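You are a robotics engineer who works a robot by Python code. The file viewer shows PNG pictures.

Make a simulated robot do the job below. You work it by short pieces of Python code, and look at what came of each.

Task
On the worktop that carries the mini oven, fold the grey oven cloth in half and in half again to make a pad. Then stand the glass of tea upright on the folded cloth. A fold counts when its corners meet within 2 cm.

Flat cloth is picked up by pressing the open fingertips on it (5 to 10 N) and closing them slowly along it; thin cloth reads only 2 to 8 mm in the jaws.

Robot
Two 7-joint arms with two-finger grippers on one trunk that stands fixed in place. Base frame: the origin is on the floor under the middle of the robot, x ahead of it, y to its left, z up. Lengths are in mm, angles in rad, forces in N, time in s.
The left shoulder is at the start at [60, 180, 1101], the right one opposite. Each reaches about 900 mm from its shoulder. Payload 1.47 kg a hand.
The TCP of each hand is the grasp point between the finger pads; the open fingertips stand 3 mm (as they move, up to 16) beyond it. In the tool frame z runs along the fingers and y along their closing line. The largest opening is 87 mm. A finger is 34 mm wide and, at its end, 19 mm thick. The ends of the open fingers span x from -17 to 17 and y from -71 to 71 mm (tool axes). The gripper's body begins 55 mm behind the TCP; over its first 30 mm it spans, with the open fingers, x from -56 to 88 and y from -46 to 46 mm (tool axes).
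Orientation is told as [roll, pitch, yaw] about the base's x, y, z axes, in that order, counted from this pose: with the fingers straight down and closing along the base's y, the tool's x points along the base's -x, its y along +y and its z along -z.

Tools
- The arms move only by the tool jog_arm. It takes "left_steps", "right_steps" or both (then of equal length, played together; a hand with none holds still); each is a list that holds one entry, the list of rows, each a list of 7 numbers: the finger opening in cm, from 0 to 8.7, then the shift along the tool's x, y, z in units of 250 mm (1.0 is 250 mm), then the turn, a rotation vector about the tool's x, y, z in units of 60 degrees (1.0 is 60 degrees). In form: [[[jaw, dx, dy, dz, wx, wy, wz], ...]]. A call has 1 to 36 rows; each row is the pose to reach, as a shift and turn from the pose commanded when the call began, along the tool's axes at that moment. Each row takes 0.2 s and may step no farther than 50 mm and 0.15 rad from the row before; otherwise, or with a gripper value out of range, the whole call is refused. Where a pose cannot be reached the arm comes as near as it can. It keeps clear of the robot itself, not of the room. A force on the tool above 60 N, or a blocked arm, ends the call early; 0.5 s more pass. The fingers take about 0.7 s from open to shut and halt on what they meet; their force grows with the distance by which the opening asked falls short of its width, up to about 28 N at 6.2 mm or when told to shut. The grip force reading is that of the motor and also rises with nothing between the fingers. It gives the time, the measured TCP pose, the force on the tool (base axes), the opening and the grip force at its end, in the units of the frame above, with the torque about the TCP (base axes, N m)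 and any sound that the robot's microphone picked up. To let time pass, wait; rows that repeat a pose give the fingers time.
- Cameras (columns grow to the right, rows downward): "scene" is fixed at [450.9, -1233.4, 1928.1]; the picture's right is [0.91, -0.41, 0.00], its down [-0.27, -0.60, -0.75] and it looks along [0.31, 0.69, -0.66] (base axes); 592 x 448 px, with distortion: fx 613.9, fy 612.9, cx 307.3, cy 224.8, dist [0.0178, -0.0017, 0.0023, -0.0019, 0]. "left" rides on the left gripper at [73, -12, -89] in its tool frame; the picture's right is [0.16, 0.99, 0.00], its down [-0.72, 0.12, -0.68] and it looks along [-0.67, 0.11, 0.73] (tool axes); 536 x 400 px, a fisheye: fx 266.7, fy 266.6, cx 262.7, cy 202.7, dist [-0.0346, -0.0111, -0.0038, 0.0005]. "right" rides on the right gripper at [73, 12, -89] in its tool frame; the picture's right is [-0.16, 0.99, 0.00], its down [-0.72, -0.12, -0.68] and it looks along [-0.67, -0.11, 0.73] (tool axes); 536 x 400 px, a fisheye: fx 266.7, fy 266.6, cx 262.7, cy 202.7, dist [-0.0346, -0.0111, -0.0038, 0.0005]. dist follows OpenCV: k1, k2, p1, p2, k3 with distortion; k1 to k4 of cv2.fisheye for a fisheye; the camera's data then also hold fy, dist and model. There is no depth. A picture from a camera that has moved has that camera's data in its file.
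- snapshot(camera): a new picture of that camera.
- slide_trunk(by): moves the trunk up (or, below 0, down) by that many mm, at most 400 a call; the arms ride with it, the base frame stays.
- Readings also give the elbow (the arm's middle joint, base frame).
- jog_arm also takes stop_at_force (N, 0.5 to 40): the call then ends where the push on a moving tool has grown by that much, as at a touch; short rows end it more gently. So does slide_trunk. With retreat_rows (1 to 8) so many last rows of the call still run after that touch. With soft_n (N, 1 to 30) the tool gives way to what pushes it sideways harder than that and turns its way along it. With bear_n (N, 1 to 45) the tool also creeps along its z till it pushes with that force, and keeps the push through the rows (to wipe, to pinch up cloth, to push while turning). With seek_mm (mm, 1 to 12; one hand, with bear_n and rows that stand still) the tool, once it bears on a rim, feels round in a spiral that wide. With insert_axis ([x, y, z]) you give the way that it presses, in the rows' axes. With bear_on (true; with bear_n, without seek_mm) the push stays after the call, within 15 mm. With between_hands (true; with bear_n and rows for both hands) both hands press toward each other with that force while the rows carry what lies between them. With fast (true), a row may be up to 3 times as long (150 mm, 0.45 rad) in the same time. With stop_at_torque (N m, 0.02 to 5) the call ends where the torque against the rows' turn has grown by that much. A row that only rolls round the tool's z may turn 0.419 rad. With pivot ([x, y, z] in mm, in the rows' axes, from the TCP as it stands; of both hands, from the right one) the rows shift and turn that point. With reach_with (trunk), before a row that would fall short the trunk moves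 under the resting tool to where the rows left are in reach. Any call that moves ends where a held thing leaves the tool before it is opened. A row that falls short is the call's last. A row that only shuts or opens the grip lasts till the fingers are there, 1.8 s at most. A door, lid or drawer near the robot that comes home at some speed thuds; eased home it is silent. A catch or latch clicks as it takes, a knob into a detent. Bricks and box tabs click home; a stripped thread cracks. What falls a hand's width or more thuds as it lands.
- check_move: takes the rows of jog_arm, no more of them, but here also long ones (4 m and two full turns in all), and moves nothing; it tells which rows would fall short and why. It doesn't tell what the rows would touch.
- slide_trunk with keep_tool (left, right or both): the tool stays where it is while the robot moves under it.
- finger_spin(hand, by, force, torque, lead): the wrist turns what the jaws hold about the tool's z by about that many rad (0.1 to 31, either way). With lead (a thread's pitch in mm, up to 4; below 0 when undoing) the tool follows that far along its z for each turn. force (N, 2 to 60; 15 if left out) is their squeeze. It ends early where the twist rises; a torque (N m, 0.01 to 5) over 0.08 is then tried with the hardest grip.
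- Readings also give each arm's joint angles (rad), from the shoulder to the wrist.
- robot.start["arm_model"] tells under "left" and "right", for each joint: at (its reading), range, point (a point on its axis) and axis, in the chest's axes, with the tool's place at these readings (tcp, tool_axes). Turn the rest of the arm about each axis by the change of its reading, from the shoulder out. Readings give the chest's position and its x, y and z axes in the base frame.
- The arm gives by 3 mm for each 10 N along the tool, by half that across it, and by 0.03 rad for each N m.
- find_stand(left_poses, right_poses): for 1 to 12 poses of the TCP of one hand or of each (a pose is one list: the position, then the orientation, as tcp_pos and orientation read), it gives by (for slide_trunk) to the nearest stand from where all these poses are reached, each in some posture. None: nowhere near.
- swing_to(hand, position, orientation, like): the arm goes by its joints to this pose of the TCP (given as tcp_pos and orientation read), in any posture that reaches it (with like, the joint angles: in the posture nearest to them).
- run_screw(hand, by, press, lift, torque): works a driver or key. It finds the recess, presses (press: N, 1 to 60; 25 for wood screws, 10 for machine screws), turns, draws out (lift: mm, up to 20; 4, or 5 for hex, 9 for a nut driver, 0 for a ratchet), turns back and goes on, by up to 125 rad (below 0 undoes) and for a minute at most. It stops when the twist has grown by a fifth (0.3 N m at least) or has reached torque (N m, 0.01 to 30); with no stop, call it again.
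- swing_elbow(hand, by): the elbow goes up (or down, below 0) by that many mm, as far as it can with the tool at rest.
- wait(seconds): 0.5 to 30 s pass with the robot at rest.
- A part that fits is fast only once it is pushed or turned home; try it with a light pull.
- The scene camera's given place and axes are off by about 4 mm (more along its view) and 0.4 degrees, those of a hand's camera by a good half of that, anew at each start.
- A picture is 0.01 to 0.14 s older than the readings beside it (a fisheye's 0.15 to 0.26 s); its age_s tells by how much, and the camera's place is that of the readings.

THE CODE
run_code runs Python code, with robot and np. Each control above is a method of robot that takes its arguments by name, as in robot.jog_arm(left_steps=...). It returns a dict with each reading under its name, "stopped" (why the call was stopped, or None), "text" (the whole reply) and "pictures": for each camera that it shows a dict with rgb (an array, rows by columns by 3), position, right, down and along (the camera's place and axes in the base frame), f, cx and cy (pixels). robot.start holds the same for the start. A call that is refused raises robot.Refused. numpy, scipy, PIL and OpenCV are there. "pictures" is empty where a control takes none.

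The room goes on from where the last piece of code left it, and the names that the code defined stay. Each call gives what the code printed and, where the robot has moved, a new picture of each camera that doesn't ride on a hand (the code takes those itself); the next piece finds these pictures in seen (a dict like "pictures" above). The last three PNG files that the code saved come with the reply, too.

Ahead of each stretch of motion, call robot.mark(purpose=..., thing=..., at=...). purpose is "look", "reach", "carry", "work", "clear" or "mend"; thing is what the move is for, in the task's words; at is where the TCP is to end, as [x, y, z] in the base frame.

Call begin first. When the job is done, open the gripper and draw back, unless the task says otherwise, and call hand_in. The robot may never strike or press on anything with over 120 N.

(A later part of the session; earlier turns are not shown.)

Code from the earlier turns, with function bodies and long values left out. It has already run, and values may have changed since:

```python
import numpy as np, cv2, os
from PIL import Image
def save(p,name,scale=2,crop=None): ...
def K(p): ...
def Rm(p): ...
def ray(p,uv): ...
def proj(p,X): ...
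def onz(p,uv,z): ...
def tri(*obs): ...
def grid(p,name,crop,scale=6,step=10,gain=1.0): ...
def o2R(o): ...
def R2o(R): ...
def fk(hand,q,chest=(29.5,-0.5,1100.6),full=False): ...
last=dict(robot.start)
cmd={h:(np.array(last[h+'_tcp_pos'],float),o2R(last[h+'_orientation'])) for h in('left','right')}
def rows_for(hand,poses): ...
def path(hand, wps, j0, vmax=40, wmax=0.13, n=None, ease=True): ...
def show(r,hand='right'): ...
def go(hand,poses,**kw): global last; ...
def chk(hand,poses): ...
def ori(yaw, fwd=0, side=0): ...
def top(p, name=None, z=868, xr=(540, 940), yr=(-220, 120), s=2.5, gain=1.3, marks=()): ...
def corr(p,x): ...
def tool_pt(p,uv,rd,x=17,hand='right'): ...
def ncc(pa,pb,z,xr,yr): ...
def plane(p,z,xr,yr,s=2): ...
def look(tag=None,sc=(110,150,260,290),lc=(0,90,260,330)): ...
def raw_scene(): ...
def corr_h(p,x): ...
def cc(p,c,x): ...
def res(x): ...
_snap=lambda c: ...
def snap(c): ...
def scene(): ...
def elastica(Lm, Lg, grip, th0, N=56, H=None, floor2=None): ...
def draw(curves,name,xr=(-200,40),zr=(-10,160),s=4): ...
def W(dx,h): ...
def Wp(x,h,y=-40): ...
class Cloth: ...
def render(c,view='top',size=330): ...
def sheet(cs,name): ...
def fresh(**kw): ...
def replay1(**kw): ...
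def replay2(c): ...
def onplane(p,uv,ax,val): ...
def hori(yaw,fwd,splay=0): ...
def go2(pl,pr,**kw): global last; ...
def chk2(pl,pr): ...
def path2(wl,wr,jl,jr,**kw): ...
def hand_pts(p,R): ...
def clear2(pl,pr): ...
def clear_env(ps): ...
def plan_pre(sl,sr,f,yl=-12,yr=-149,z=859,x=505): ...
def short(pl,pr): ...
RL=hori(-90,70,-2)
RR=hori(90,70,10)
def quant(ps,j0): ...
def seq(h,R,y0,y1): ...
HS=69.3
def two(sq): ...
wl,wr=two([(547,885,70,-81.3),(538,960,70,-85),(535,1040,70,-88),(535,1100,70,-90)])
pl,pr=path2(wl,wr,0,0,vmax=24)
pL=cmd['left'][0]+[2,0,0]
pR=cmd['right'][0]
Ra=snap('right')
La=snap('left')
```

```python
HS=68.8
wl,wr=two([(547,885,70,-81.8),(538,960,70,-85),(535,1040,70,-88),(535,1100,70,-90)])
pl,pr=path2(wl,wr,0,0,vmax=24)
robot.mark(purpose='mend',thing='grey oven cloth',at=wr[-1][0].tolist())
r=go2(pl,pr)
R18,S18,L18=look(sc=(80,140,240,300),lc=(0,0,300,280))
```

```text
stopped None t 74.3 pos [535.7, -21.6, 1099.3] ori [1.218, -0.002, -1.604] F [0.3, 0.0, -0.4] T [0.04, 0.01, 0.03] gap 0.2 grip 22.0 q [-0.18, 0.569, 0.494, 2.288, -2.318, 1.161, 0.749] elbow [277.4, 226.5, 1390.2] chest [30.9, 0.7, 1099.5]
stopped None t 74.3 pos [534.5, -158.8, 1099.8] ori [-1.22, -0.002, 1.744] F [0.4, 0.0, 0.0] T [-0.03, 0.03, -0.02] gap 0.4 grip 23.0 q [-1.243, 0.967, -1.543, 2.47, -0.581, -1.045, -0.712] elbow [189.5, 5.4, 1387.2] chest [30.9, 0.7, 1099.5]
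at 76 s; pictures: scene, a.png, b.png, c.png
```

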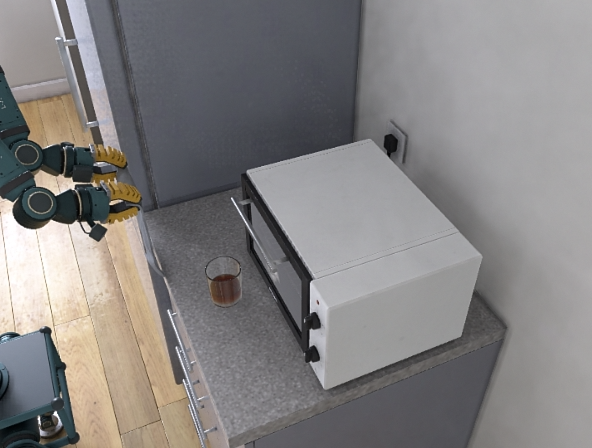

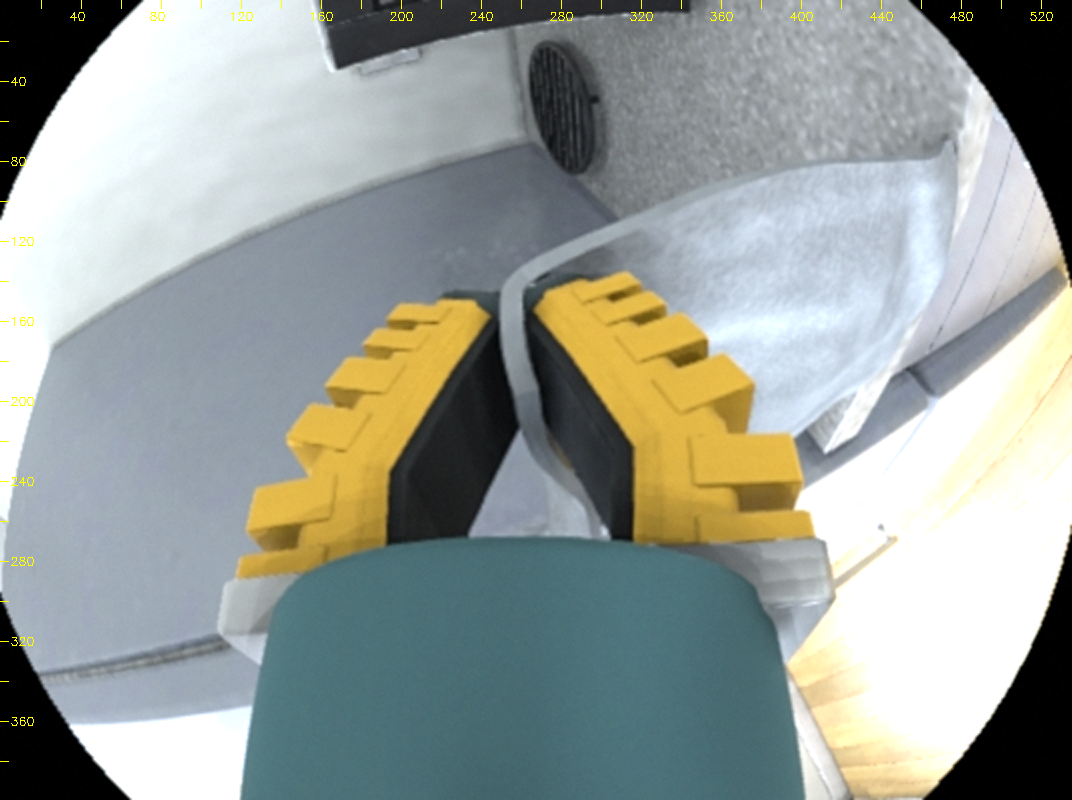

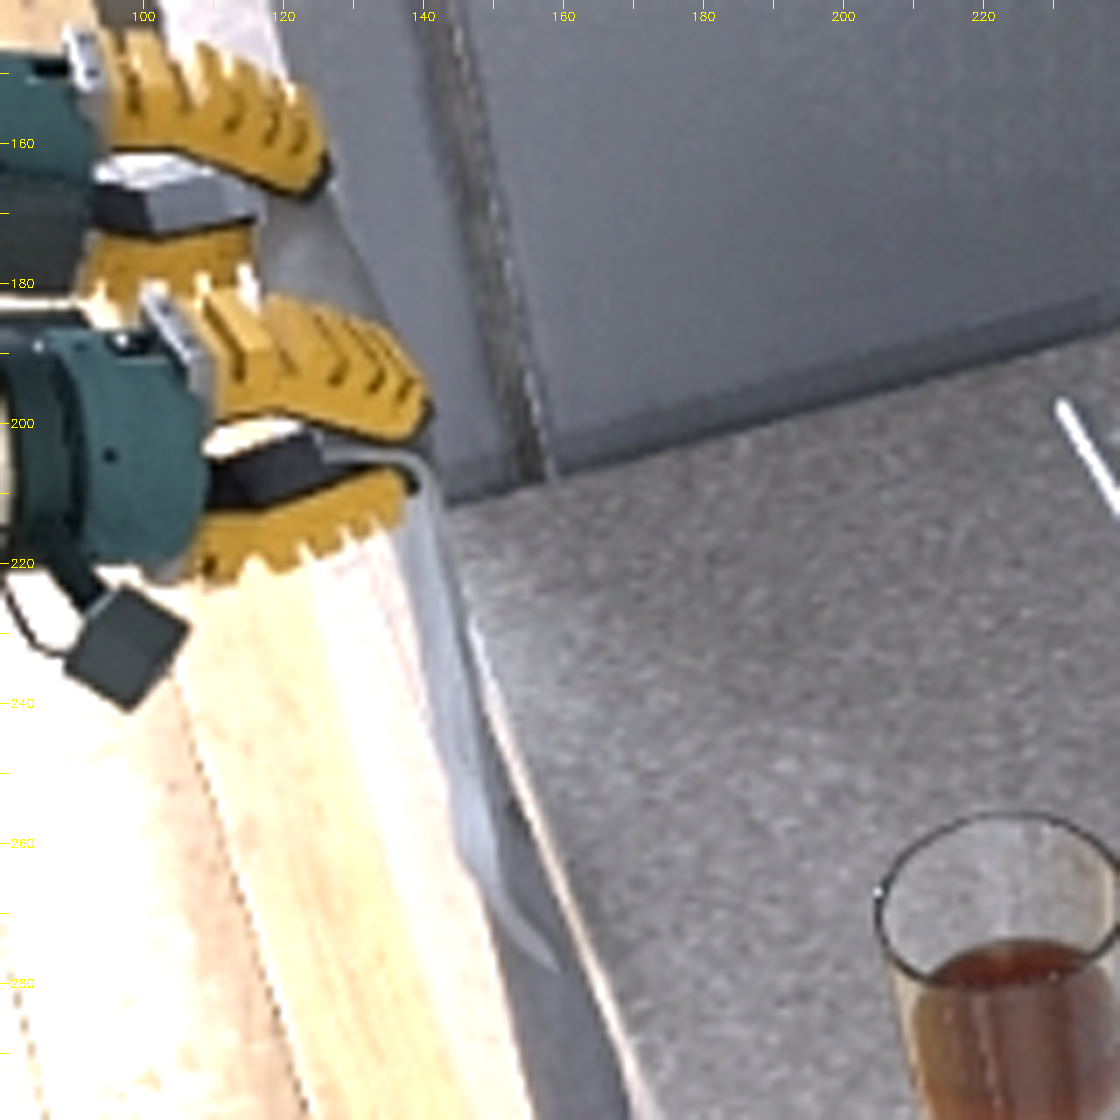

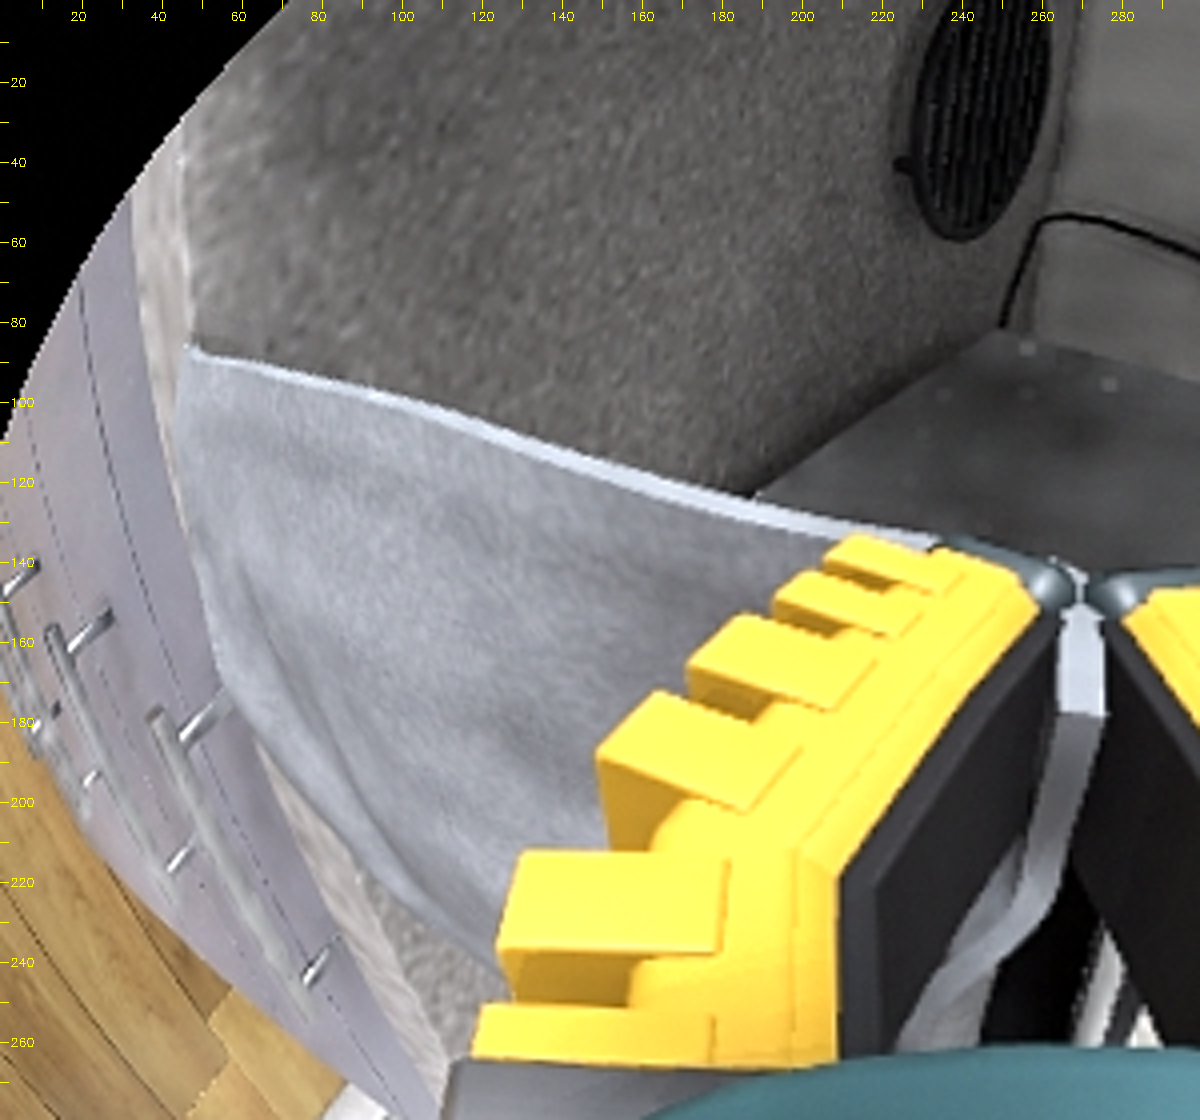

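```python
def tips(sq): return [(x-14*np.sin(np.radians(f)),865+h+14*np.cos(np.radians(f)),f,yc) for x,h,f,yc in sq]
wl,wr=two(tips([(570,214,70,-90),(620,208,69,-90),(660,189,67,-90),(690,150,65,-90),(704,110,62,-90)]))
pl,pr=path2(wl,wr,0,0,vmax=19); print(len(pl)); clear_env(pl); clear_env(pr); ok=chk2(pl,pr)
if ok:
    robot.mark(purpose='work',thing='grey oven cloth',at=wr[-1][0].tolist())
    r=go2(pl,pr)
    R19,S19,L19=look(sc=(110,160,260,310),lc=(0,0,300,280))
```

```text
15
fridge,worktop,oven,handle,glass [ 22.  85. 156. 165. 181.]
fridge,worktop,oven,handle,glass [221.  85.  64.  66.  40.]
every row is in reach
stopped None t 83.4 pos [691.3, -21.1, 980.7] ori [1.079, -0.003, -1.609] F [-0.7, -0.3, -0.3] T [0.01, 0.02, 0.01] gap 0.2 grip 22.1 q [-0.08, 0.958, 0.37, 1.772, -2.433, 0.883, 0.592] elbow [378.2, 206.0, 1282.4] chest [30.7, 0.6, 1099.6]
stopped None t 83.4 pos [690.8, -159.2, 980.8] ori [-1.083, -0.006, 1.747] F [0.8, 0.1, 0.4] T [-0.01, 0.01, 0.02] gap 0.4 grip 22.5 q [-0.792, 1.23, -1.218, 1.915, -0.557, -0.88, -0.552] elbow [328.9, -7.1, 1277.7] chest [30.7, 0.6, 1099.6]
at 86 s; pictures: scene, a.png, b.png, c.png
```

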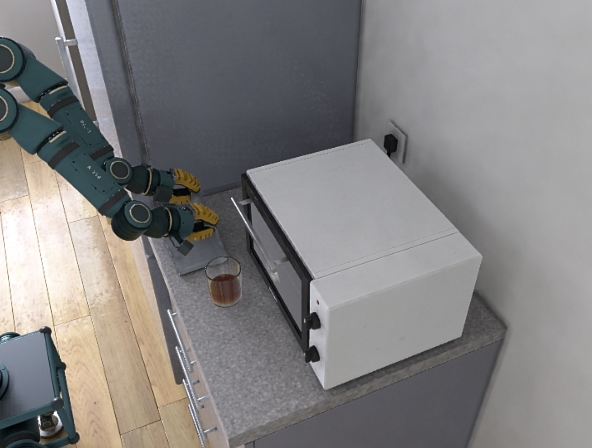

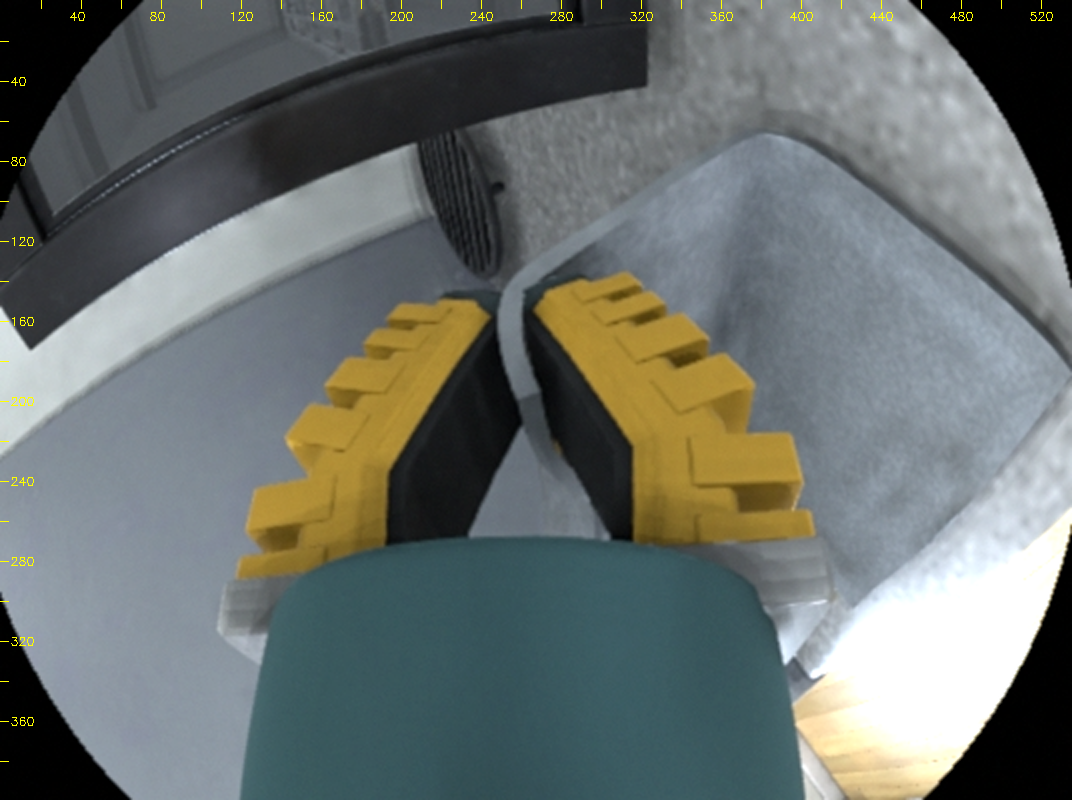

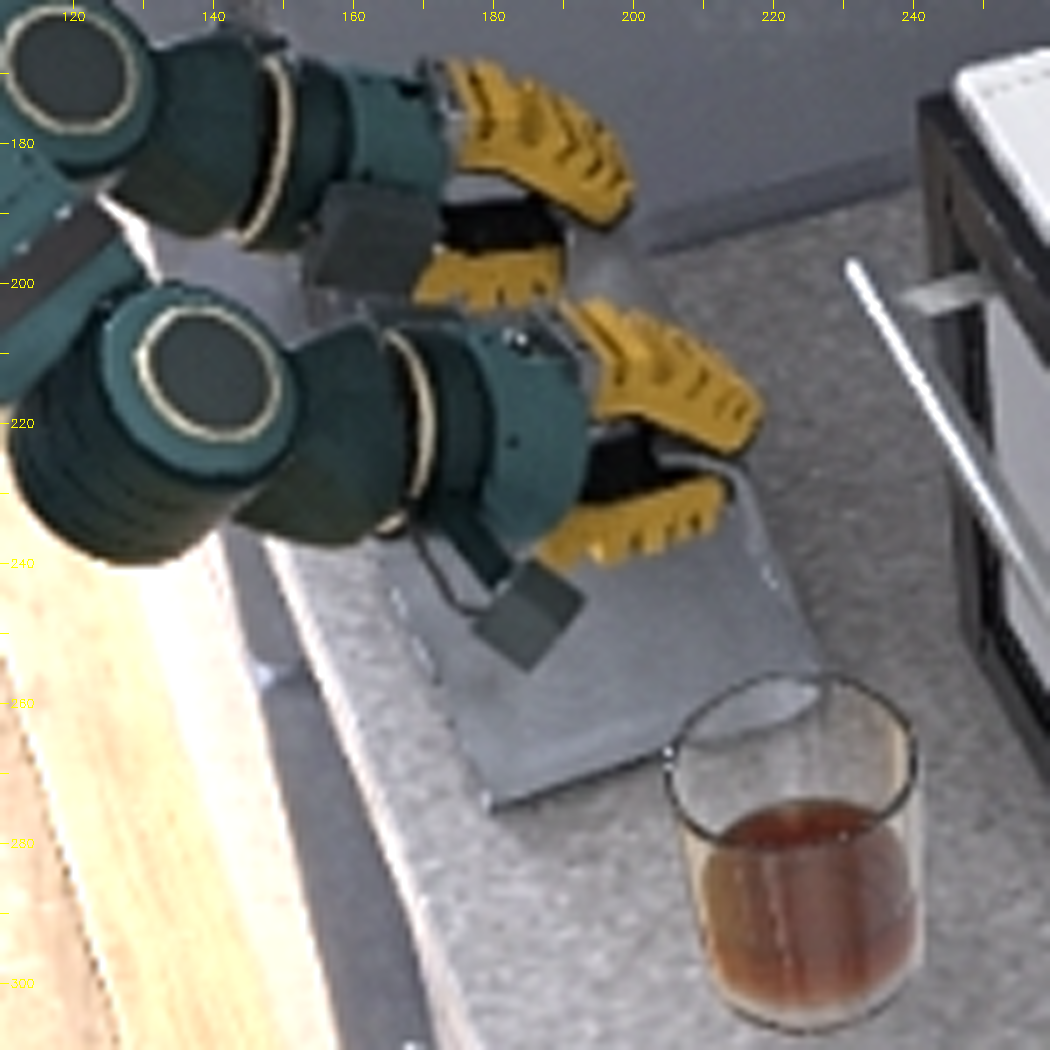

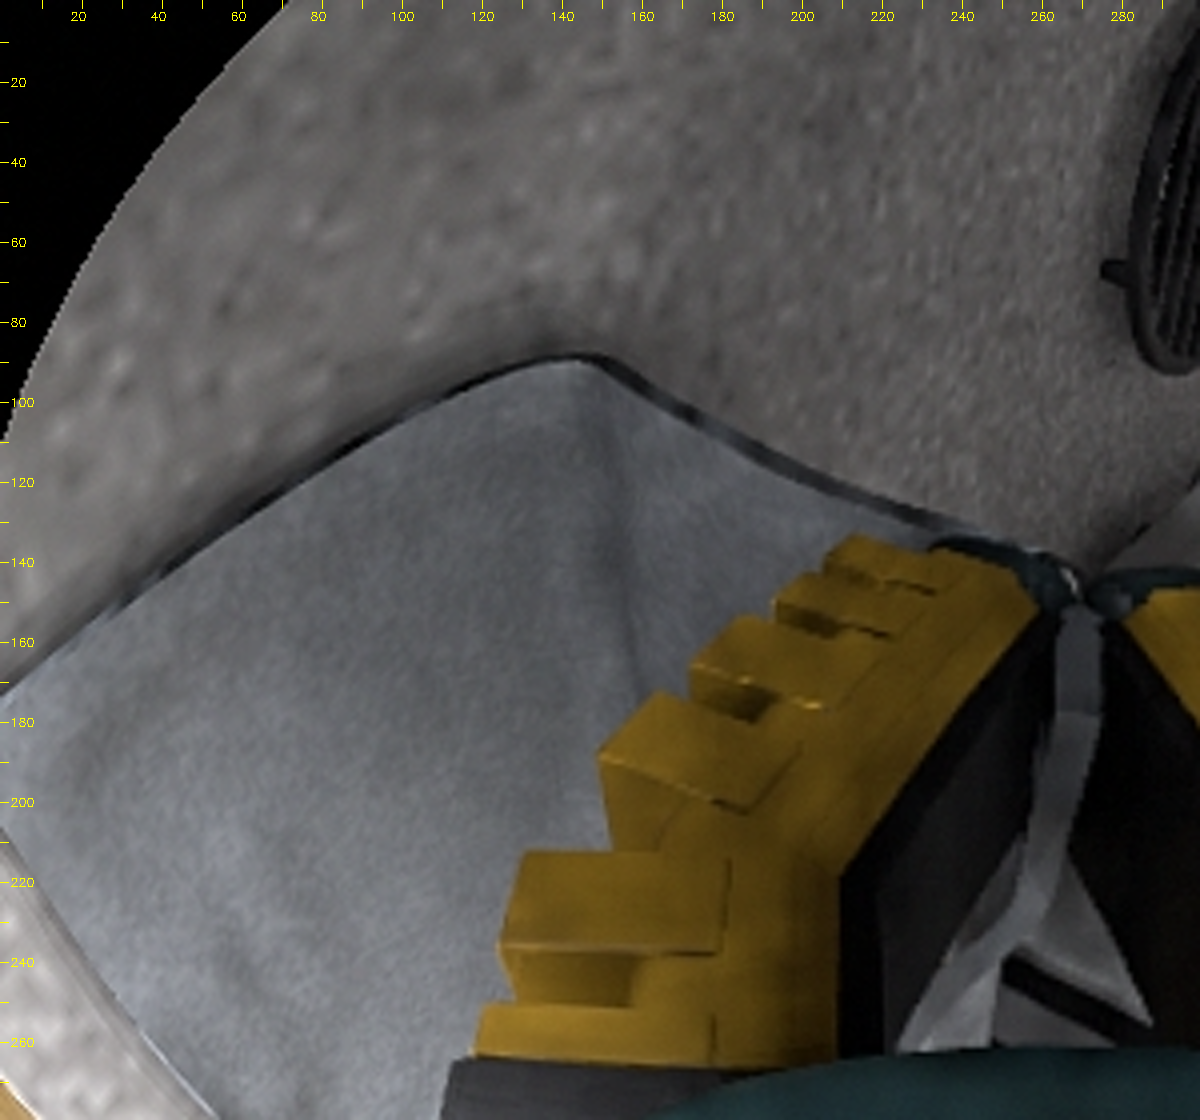

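```python
ZC=865
print('A',onz(S19,(179.5,274.5),ZC),onz(R19,(535,183),ZC))
for nm,p,uvs in (('R side',R19,[(420,79),(480,130),(530,178)]),('R edge',R19,[(520,208),(480,254),(428,302)]),('L side',L19,[(100,104),(50,141),(0,176)]),('L edge',L19,[(0,208),(25,245),(50,277)])):
    print(nm,[onz(p,uv,ZC).round(1).tolist() for uv in uvs])
rdR=(last['right_tcp_pos'],last['right_orientation']); rdL=(last['left_tcp_pos'],last['left_orientation'])
print('right corner in tool',tri((R19,(263.5,198)),(S19,(203,225))), tool_pt(R19,(263.5,198),rdR,20),tool_pt(R19,(263.5,198),rdR,17))
X_=tri((R19,(263.5,198)),(S19,(203,225)))[0]; print(o2R(rdR[1]).T@(X_-rdR[0]))
print('left corner in tool',tool_pt(L19,(269,178),rdL,17),tool_pt(L19,(269,178),rdL,14))
top(R19,'a.png',z=ZC,xr=(550,750),yr=(-210,30),s=4); top(L19,'b.png',z=ZC,xr=(550,750),yr=(-210,30),s=4,gain=1.6)
```

```text
A [ 600.5074 -178.8424  865.    ] [ 601.4782 -181.4305  865.    ]
R side [[697.0, -184.2, 865.0], [648.2, -179.4, 865.0], [606.0, -180.8, 865.0]]
R edge [[600.2, -161.1, 865.0], [599.7, -109.0, 865.0], [596.1, -15.4, 865.0]]
L side [[683.9, -10.5, 865.0], [643.9, -15.3, 865.0], [604.7, -12.9, 865.0]]
L edge [[595.0, -29.2, 865.0], [596.1, -63.8, 865.0], [596.1, -103.2, 865.0]]
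right corner in tool (array([ 675.7, -170.7,  988.2]), [np.float64(0.9), np.float64(0.9)]) [ 20.    3.1 -29.9] [ 17.    2.7 -26.5]
[  8.6305   1.3295 -18.4056]
left corner in tool [ 17.   -2.7 -19.2] [ 14.   -2.1 -15.2]
at 86 s; pictures: a.png, b.png
```

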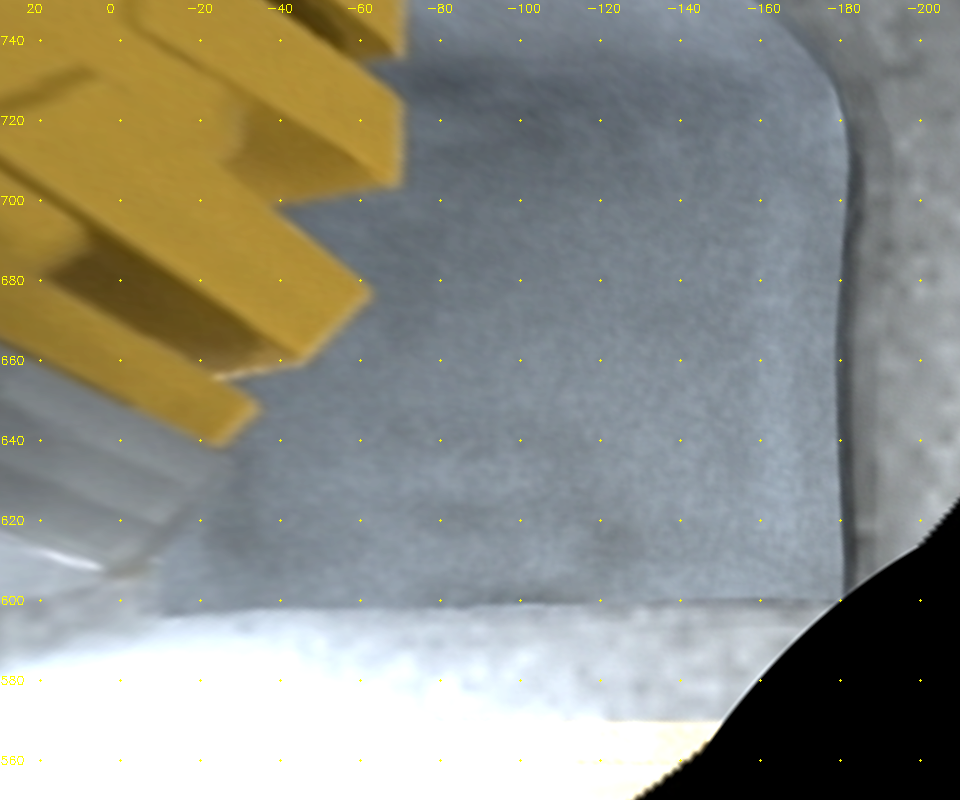

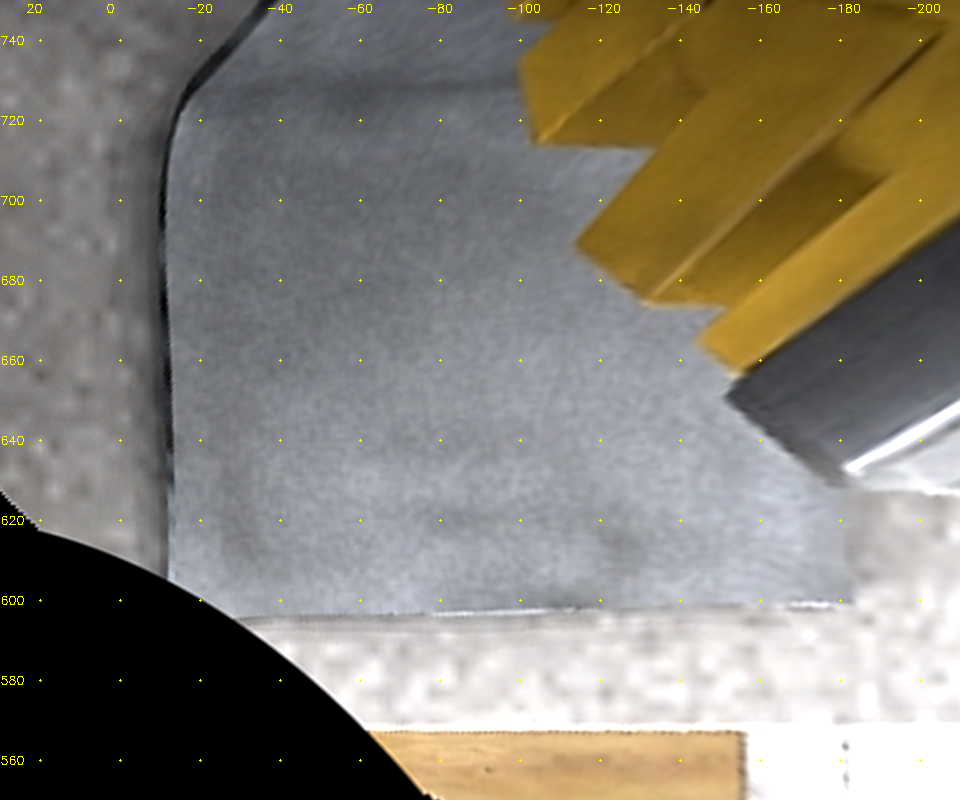

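```python
def two_t(sq):
    wl,wr=two(tips([s_[:4] for s_ in sq]))
    return [(w[0]-[s_[4],0,0],w[1],w[2]) for w,s_ in zip(wl,sq)],[(w[0]+[s_[4],0,0],w[1],w[2]) for w,s_ in zip(wr,sq)]
wl,wr=two_t([(691,92,60,-93,2),(669,70,57,-95,4),(650,46,53,-96,5),(636,23,50,-96,5.5)])
pl,pr=path2(wl,wr,0,0,vmax=14); print(len(pl)); clear_env(pl); clear_env(pr); clear2(pl,pr); ok=chk2(pl,pr)
if ok:
    robot.mark(purpose='work',thing='grey oven cloth',at=wr[-1][0].tolist())
    r=go2(pl,pr)
    R20,S20,L20=look(sc=(110,160,260,310),lc=(100,0,400,280))
```

```text
11
fridge,worktop,oven,handle,glass [ 23.   9. 156. 168. 179.]
fridge,worktop,oven,handle,glass [221.   9.  65.  76.  29.]
hand-hand [35. 35. 35. 34. 34. 34. 34. 33. 33. 33. 33.]
every row is in reach
stopped None t 91.9 pos [617.9, -28.0, 897.3] ori [0.868, -0.002, -1.609] F [0.4, -0.2, 0.5] T [0.0, 0.01, -0.01] gap 0.2 grip 22.2 q [-0.077, 1.019, 0.363, 1.913, -2.347, 0.904, 0.627] elbow [386.2, 198.8, 1263.2] chest [30.7, 0.0, 1099.4]
stopped None t 91.9 pos [629.6, -165.2, 897.1] ori [-0.868, 0.005, 1.745] F [-0.5, -0.4, -0.3] T [-0.03, 0.03, -0.01] gap 0.4 grip 23.0 q [-0.777, 1.288, -1.152, 2.037, -0.625, -0.874, -0.56] elbow [337.1, 1.0, 1257.1] chest [30.7, 0.0, 1099.4]
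at 94 s; pictures: scene, a.png, b.png, c.png
```

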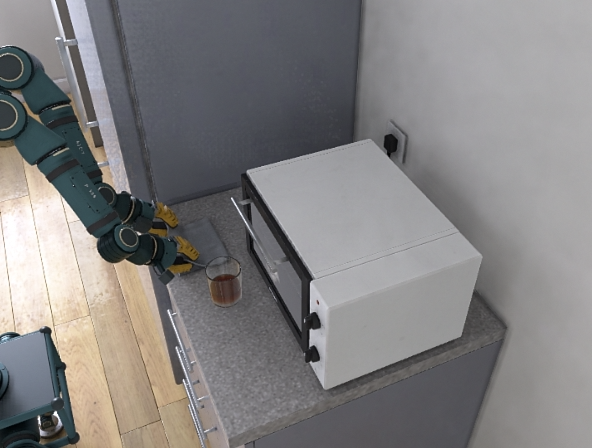

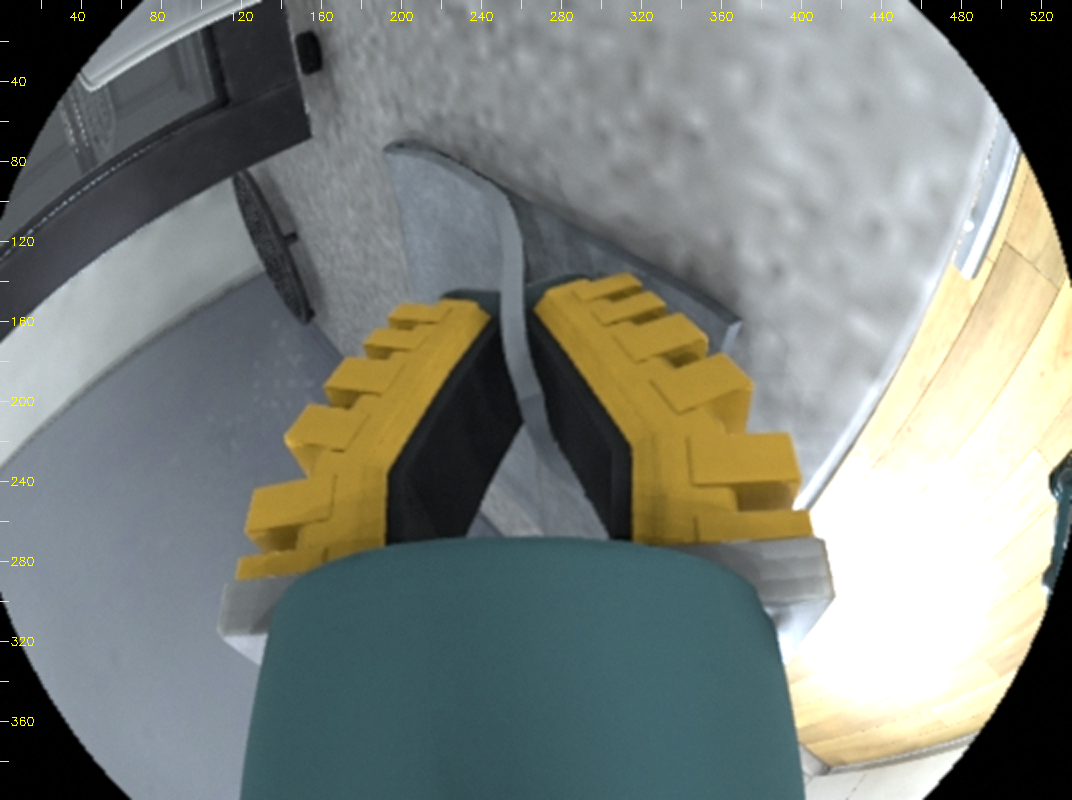

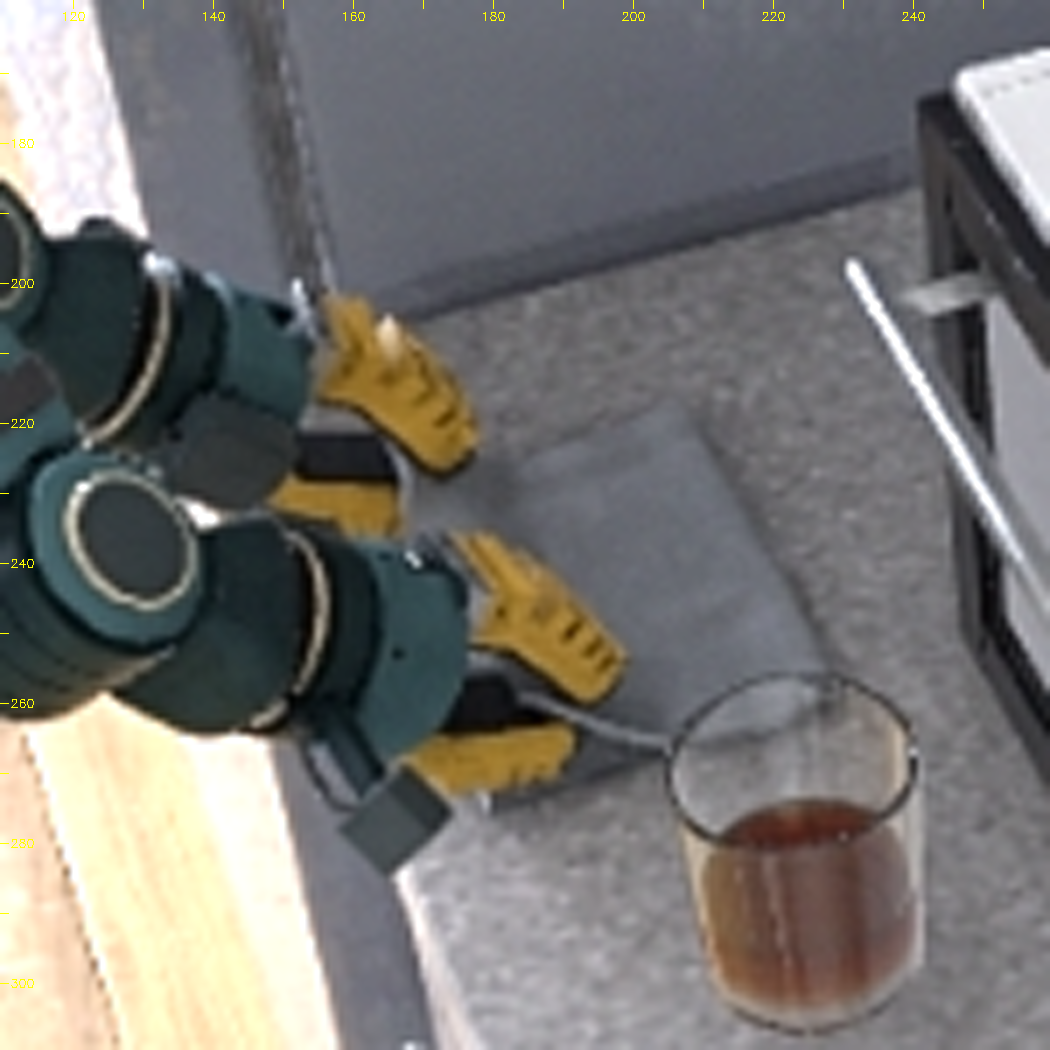

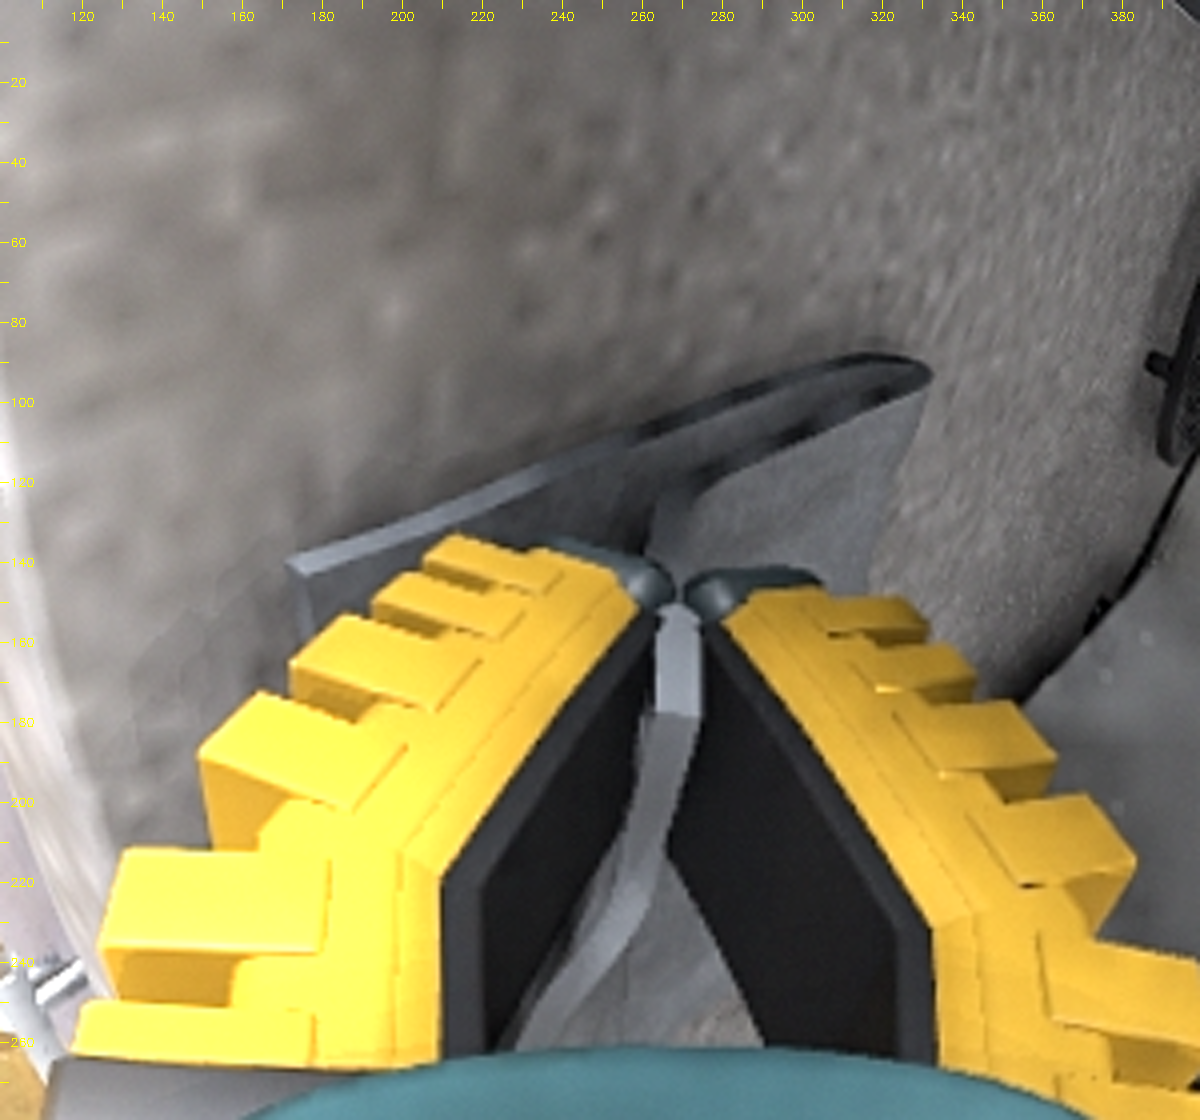

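```python
print('A',onz(R20,(369,161),865),'B',onz(L20,(174,142),865))
print('crease R',onplane(R20,(191,74),1,-183),onz(R20,(191,74),870),'crease L',onplane(L20,(332,93),1,-11),onz(L20,(332,93),870),onz(S20,(205,217),871))
print('top side R',[onz(R20,uv,869).round(1).tolist() for uv in [(225,83),(245,94)]],'bottom side R',[onz(R20,uv,865).round(1).tolist() for uv in [(270,102),(300,119)]])
print('top side L',[onz(L20,uv,869).round(1).tolist() for uv in [(300,109),(277,121)]],'bottom side L',[onz(L20,uv,865).round(1).tolist() for uv in [(290,99),(260,111)]])
pr_=[onplane(R20,uv,1,-182) for uv in [(263.5,198),(256,170),(255,140),(255,115),(247,95),(225,81),(200,73)]]; print(np.array(pr_)); 
arc=np.linalg.norm(np.diff(pr_[:5],axis=0),axis=1).sum(); print('right corner lands at x',pr_[4][0]-arc)
```

```text
A [ 598.3947 -180.0573  865.    ] B [592.0275 -10.2581 865.    ]
crease R [ 726.5 -183.   873.7] [ 734.7149 -179.6215  870.    ] crease L [714.6 -11.  872.4] [720.3442 -12.9743 870.    ] [717.5735  -8.1509 871.    ]
top side R [[692.1, -183.5, 869.0], [673.2, -182.3, 869.0]] bottom side R [[657.7, -181.5, 865.0], [637.0, -180.7, 865.0]]
top side L [[680.0, -17.9, 869.0], [657.0, -20.0, 869.0]] bottom side L [[672.5, -10.9, 865.0], [645.4, -12.1, 865.0]]
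[[ 611.4 -182.   910.1]
 [ 623.2 -182.   903.3]
 [ 637.3 -182.   892. ]
 [ 652.5 -182.   879.2]
 [ 671.8 -182.   868.7]
 [ 697.5 -182.   865.5]
 [ 724.4 -182.   867.9]]
right corner lands at x 598.26865203926
at 94 s; pictures: none, as the robot has not moved
```

```python
(pL,RLc),(pR,RRc)=cmd['left'],cmd['right']
def rel(p,R,dy):
    o=[((0,dy*.6,-2),0),((0,dy,-2),0),((1,dy,0),12),((2,dy,1),12),((1,dy,1),12),((-6,dy,1),12),((-17,dy,1),12),((-30,dy,1),12),((-44,dy,3),12),((-58,dy,8),12),((-68,dy,16),12),((-73,dy,22),12)]
    return [(p+np.array(d),R,j) for d,j in o]
pl=rel(pL,RLc,5); pr=rel(pR,RRc,1)
robot.mark(purpose='clear',thing='grey oven cloth',at=pr[-1][0].tolist())
r=go2(pl,pr)
R21,S21,L21=look(sc=(130,190,250,300),lc=(100,0,400,280))
```

```text
stopped None t 97.4 pos [545.4, -21.1, 919.8] ori [0.868, -0.002, -1.611] F [-0.3, -0.3, -0.4] T [0.01, -0.01, -0.01] gap 14.3 grip 5.1 q [-0.089, 0.918, 0.408, 2.164, -2.349, 1.033, 0.745] elbow [370.5, 206.7, 1297.8] chest [29.7, -0.6, 1100.9]
stopped None t 97.4 pos [556.1, -163.6, 918.8] ori [-0.868, 0.003, 1.745] F [0.0, -0.9, 0.2] T [-0.05, 0.01, -0.02] gap 14.0 grip 5.9 q [-0.899, 1.237, -1.203, 2.297, -0.581, -0.99, -0.644] elbow [304.6, 18.9, 1286.7] chest [29.7, -0.6, 1100.9]
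at 97 s; pictures: scene, a.png, b.png, c.png
```

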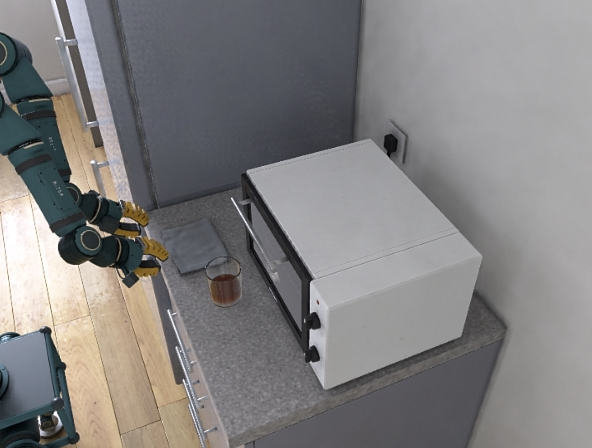

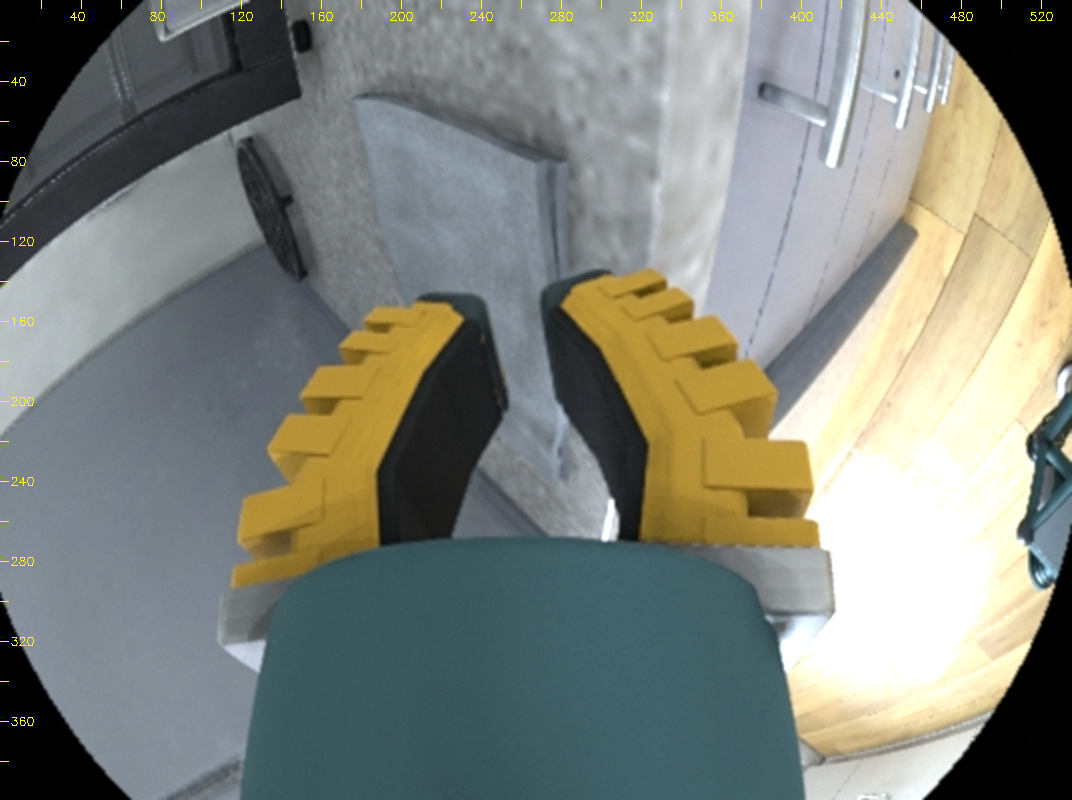

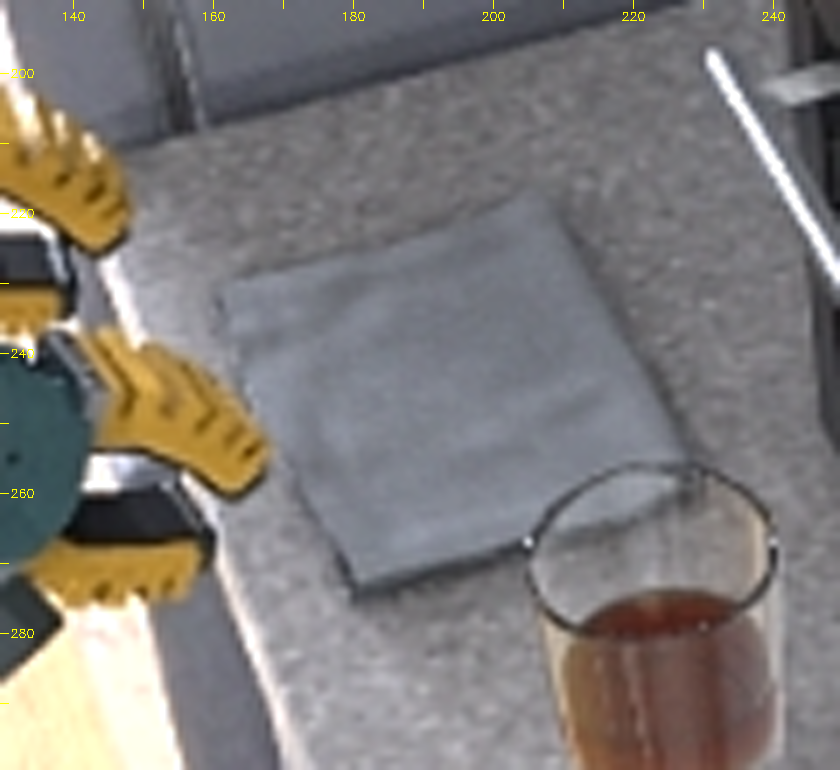

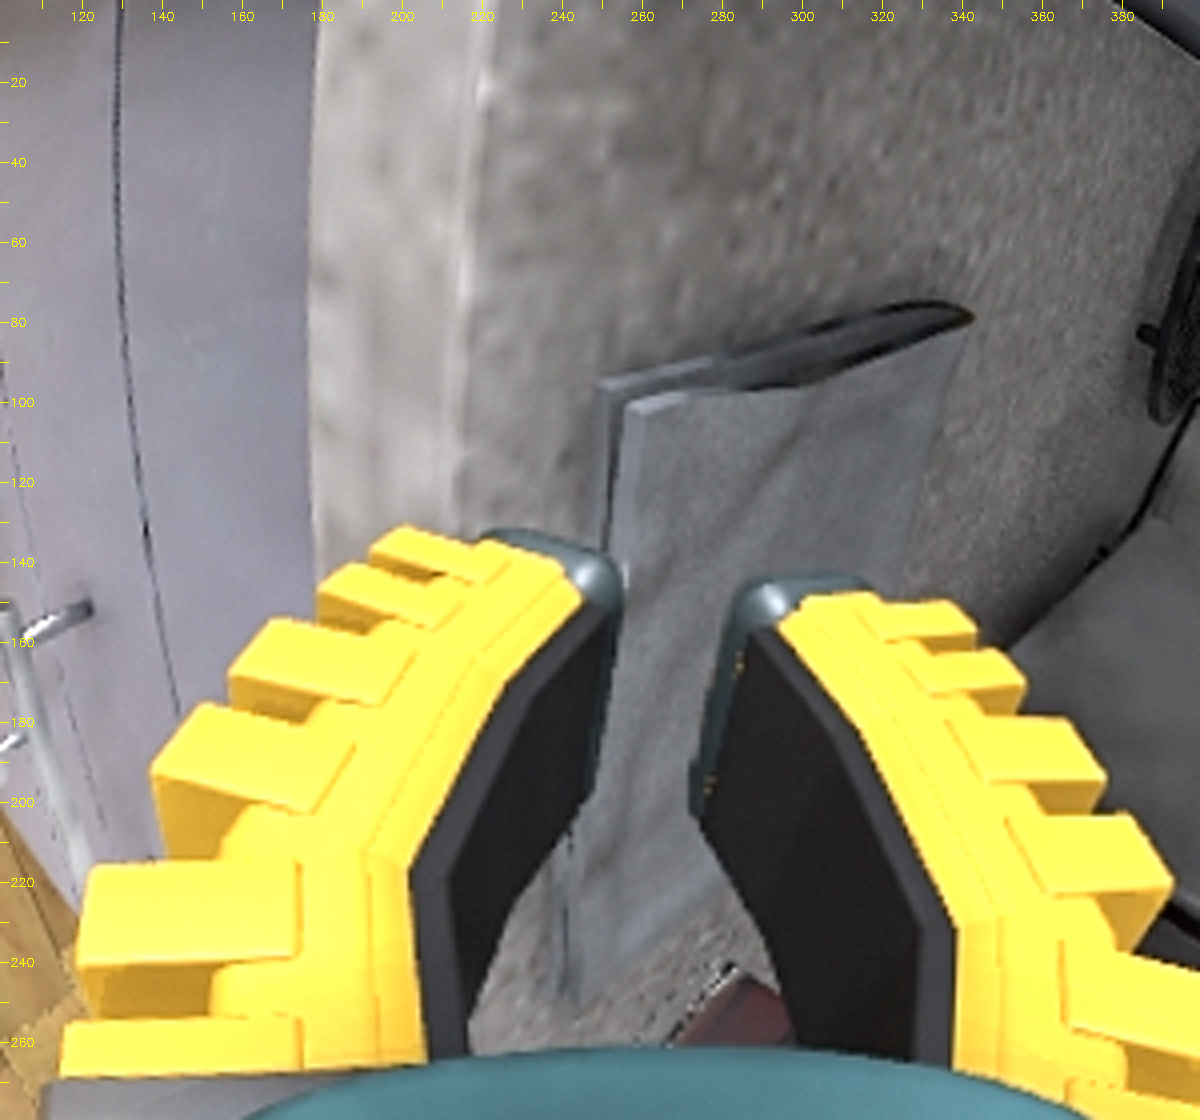

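```python
print('R bottom',onz(R21,(281,80),864),'R top',onz(R21,(270,81),868.5))
print('L bottom',onz(L21,(250,95),864),'L top',onz(L21,(257,101),868.5))
print('crease R',onplane(R21,(177,48),1,-183),'crease L',onplane(L21,(342,78),1,-11))
C0=np.array([659,-97,0.])
def turnplan(y0,y1,f0=0,Cq=(627,-88)):
    wl=[((505,15,915),hori(-90,55,-4),30)]
    wr=[((610,-135,945),hori((90+y0)/2,25,5),40),((655,-100,915),ori(y0,f0),60),((659,-97,888),ori(y0,f0),60)]
    pl,pr=path2(wl,wr,12,12); n=len(pl)
    tr=[(np.array([659+(Cq[0]-659)*t**2,-97+(Cq[1]+97)*t,884]),ori(y0+(y1-y0)*t),60) for t in (0.33,0.66,1)]
    tr+=[(np.array([610,-100,925]),hori((y1+90)/2,15,3),40),(np.array([545,-130,920]),hori(90,45,12),30),(np.array([515,-145,865]),hori(90,70,22),30)]
    pl2=[pl[-1]]*3+[pl[-1],pl[-1],(np.array([515,-28,865]),hori(-90,70,-8),30)]
    print(y0,y1,n,short(pl+pl2,pr+tr))
for a,b in ((45,135),(135,45),(0,90),(90,0),(20,110)): turnplan(a,b)
```

```text
R bottom [ 600.3027 -181.3001  864.    ] R top [ 604.9782 -180.5132  868.5   ]
L bottom [593.2309 -11.3462 864.    ] L top [595.4639 -14.5101 868.5   ]
crease R [ 730.6 -183.   870.1] crease L [712.6 -11.  873.1]
45 135 15 every row is in reach
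135 45 13 every row is in reach
0 90 21 every row is in reach
90 0 11 every row is in reach
20 110 18 every row is in reach
at 97 s; pictures: scene
```

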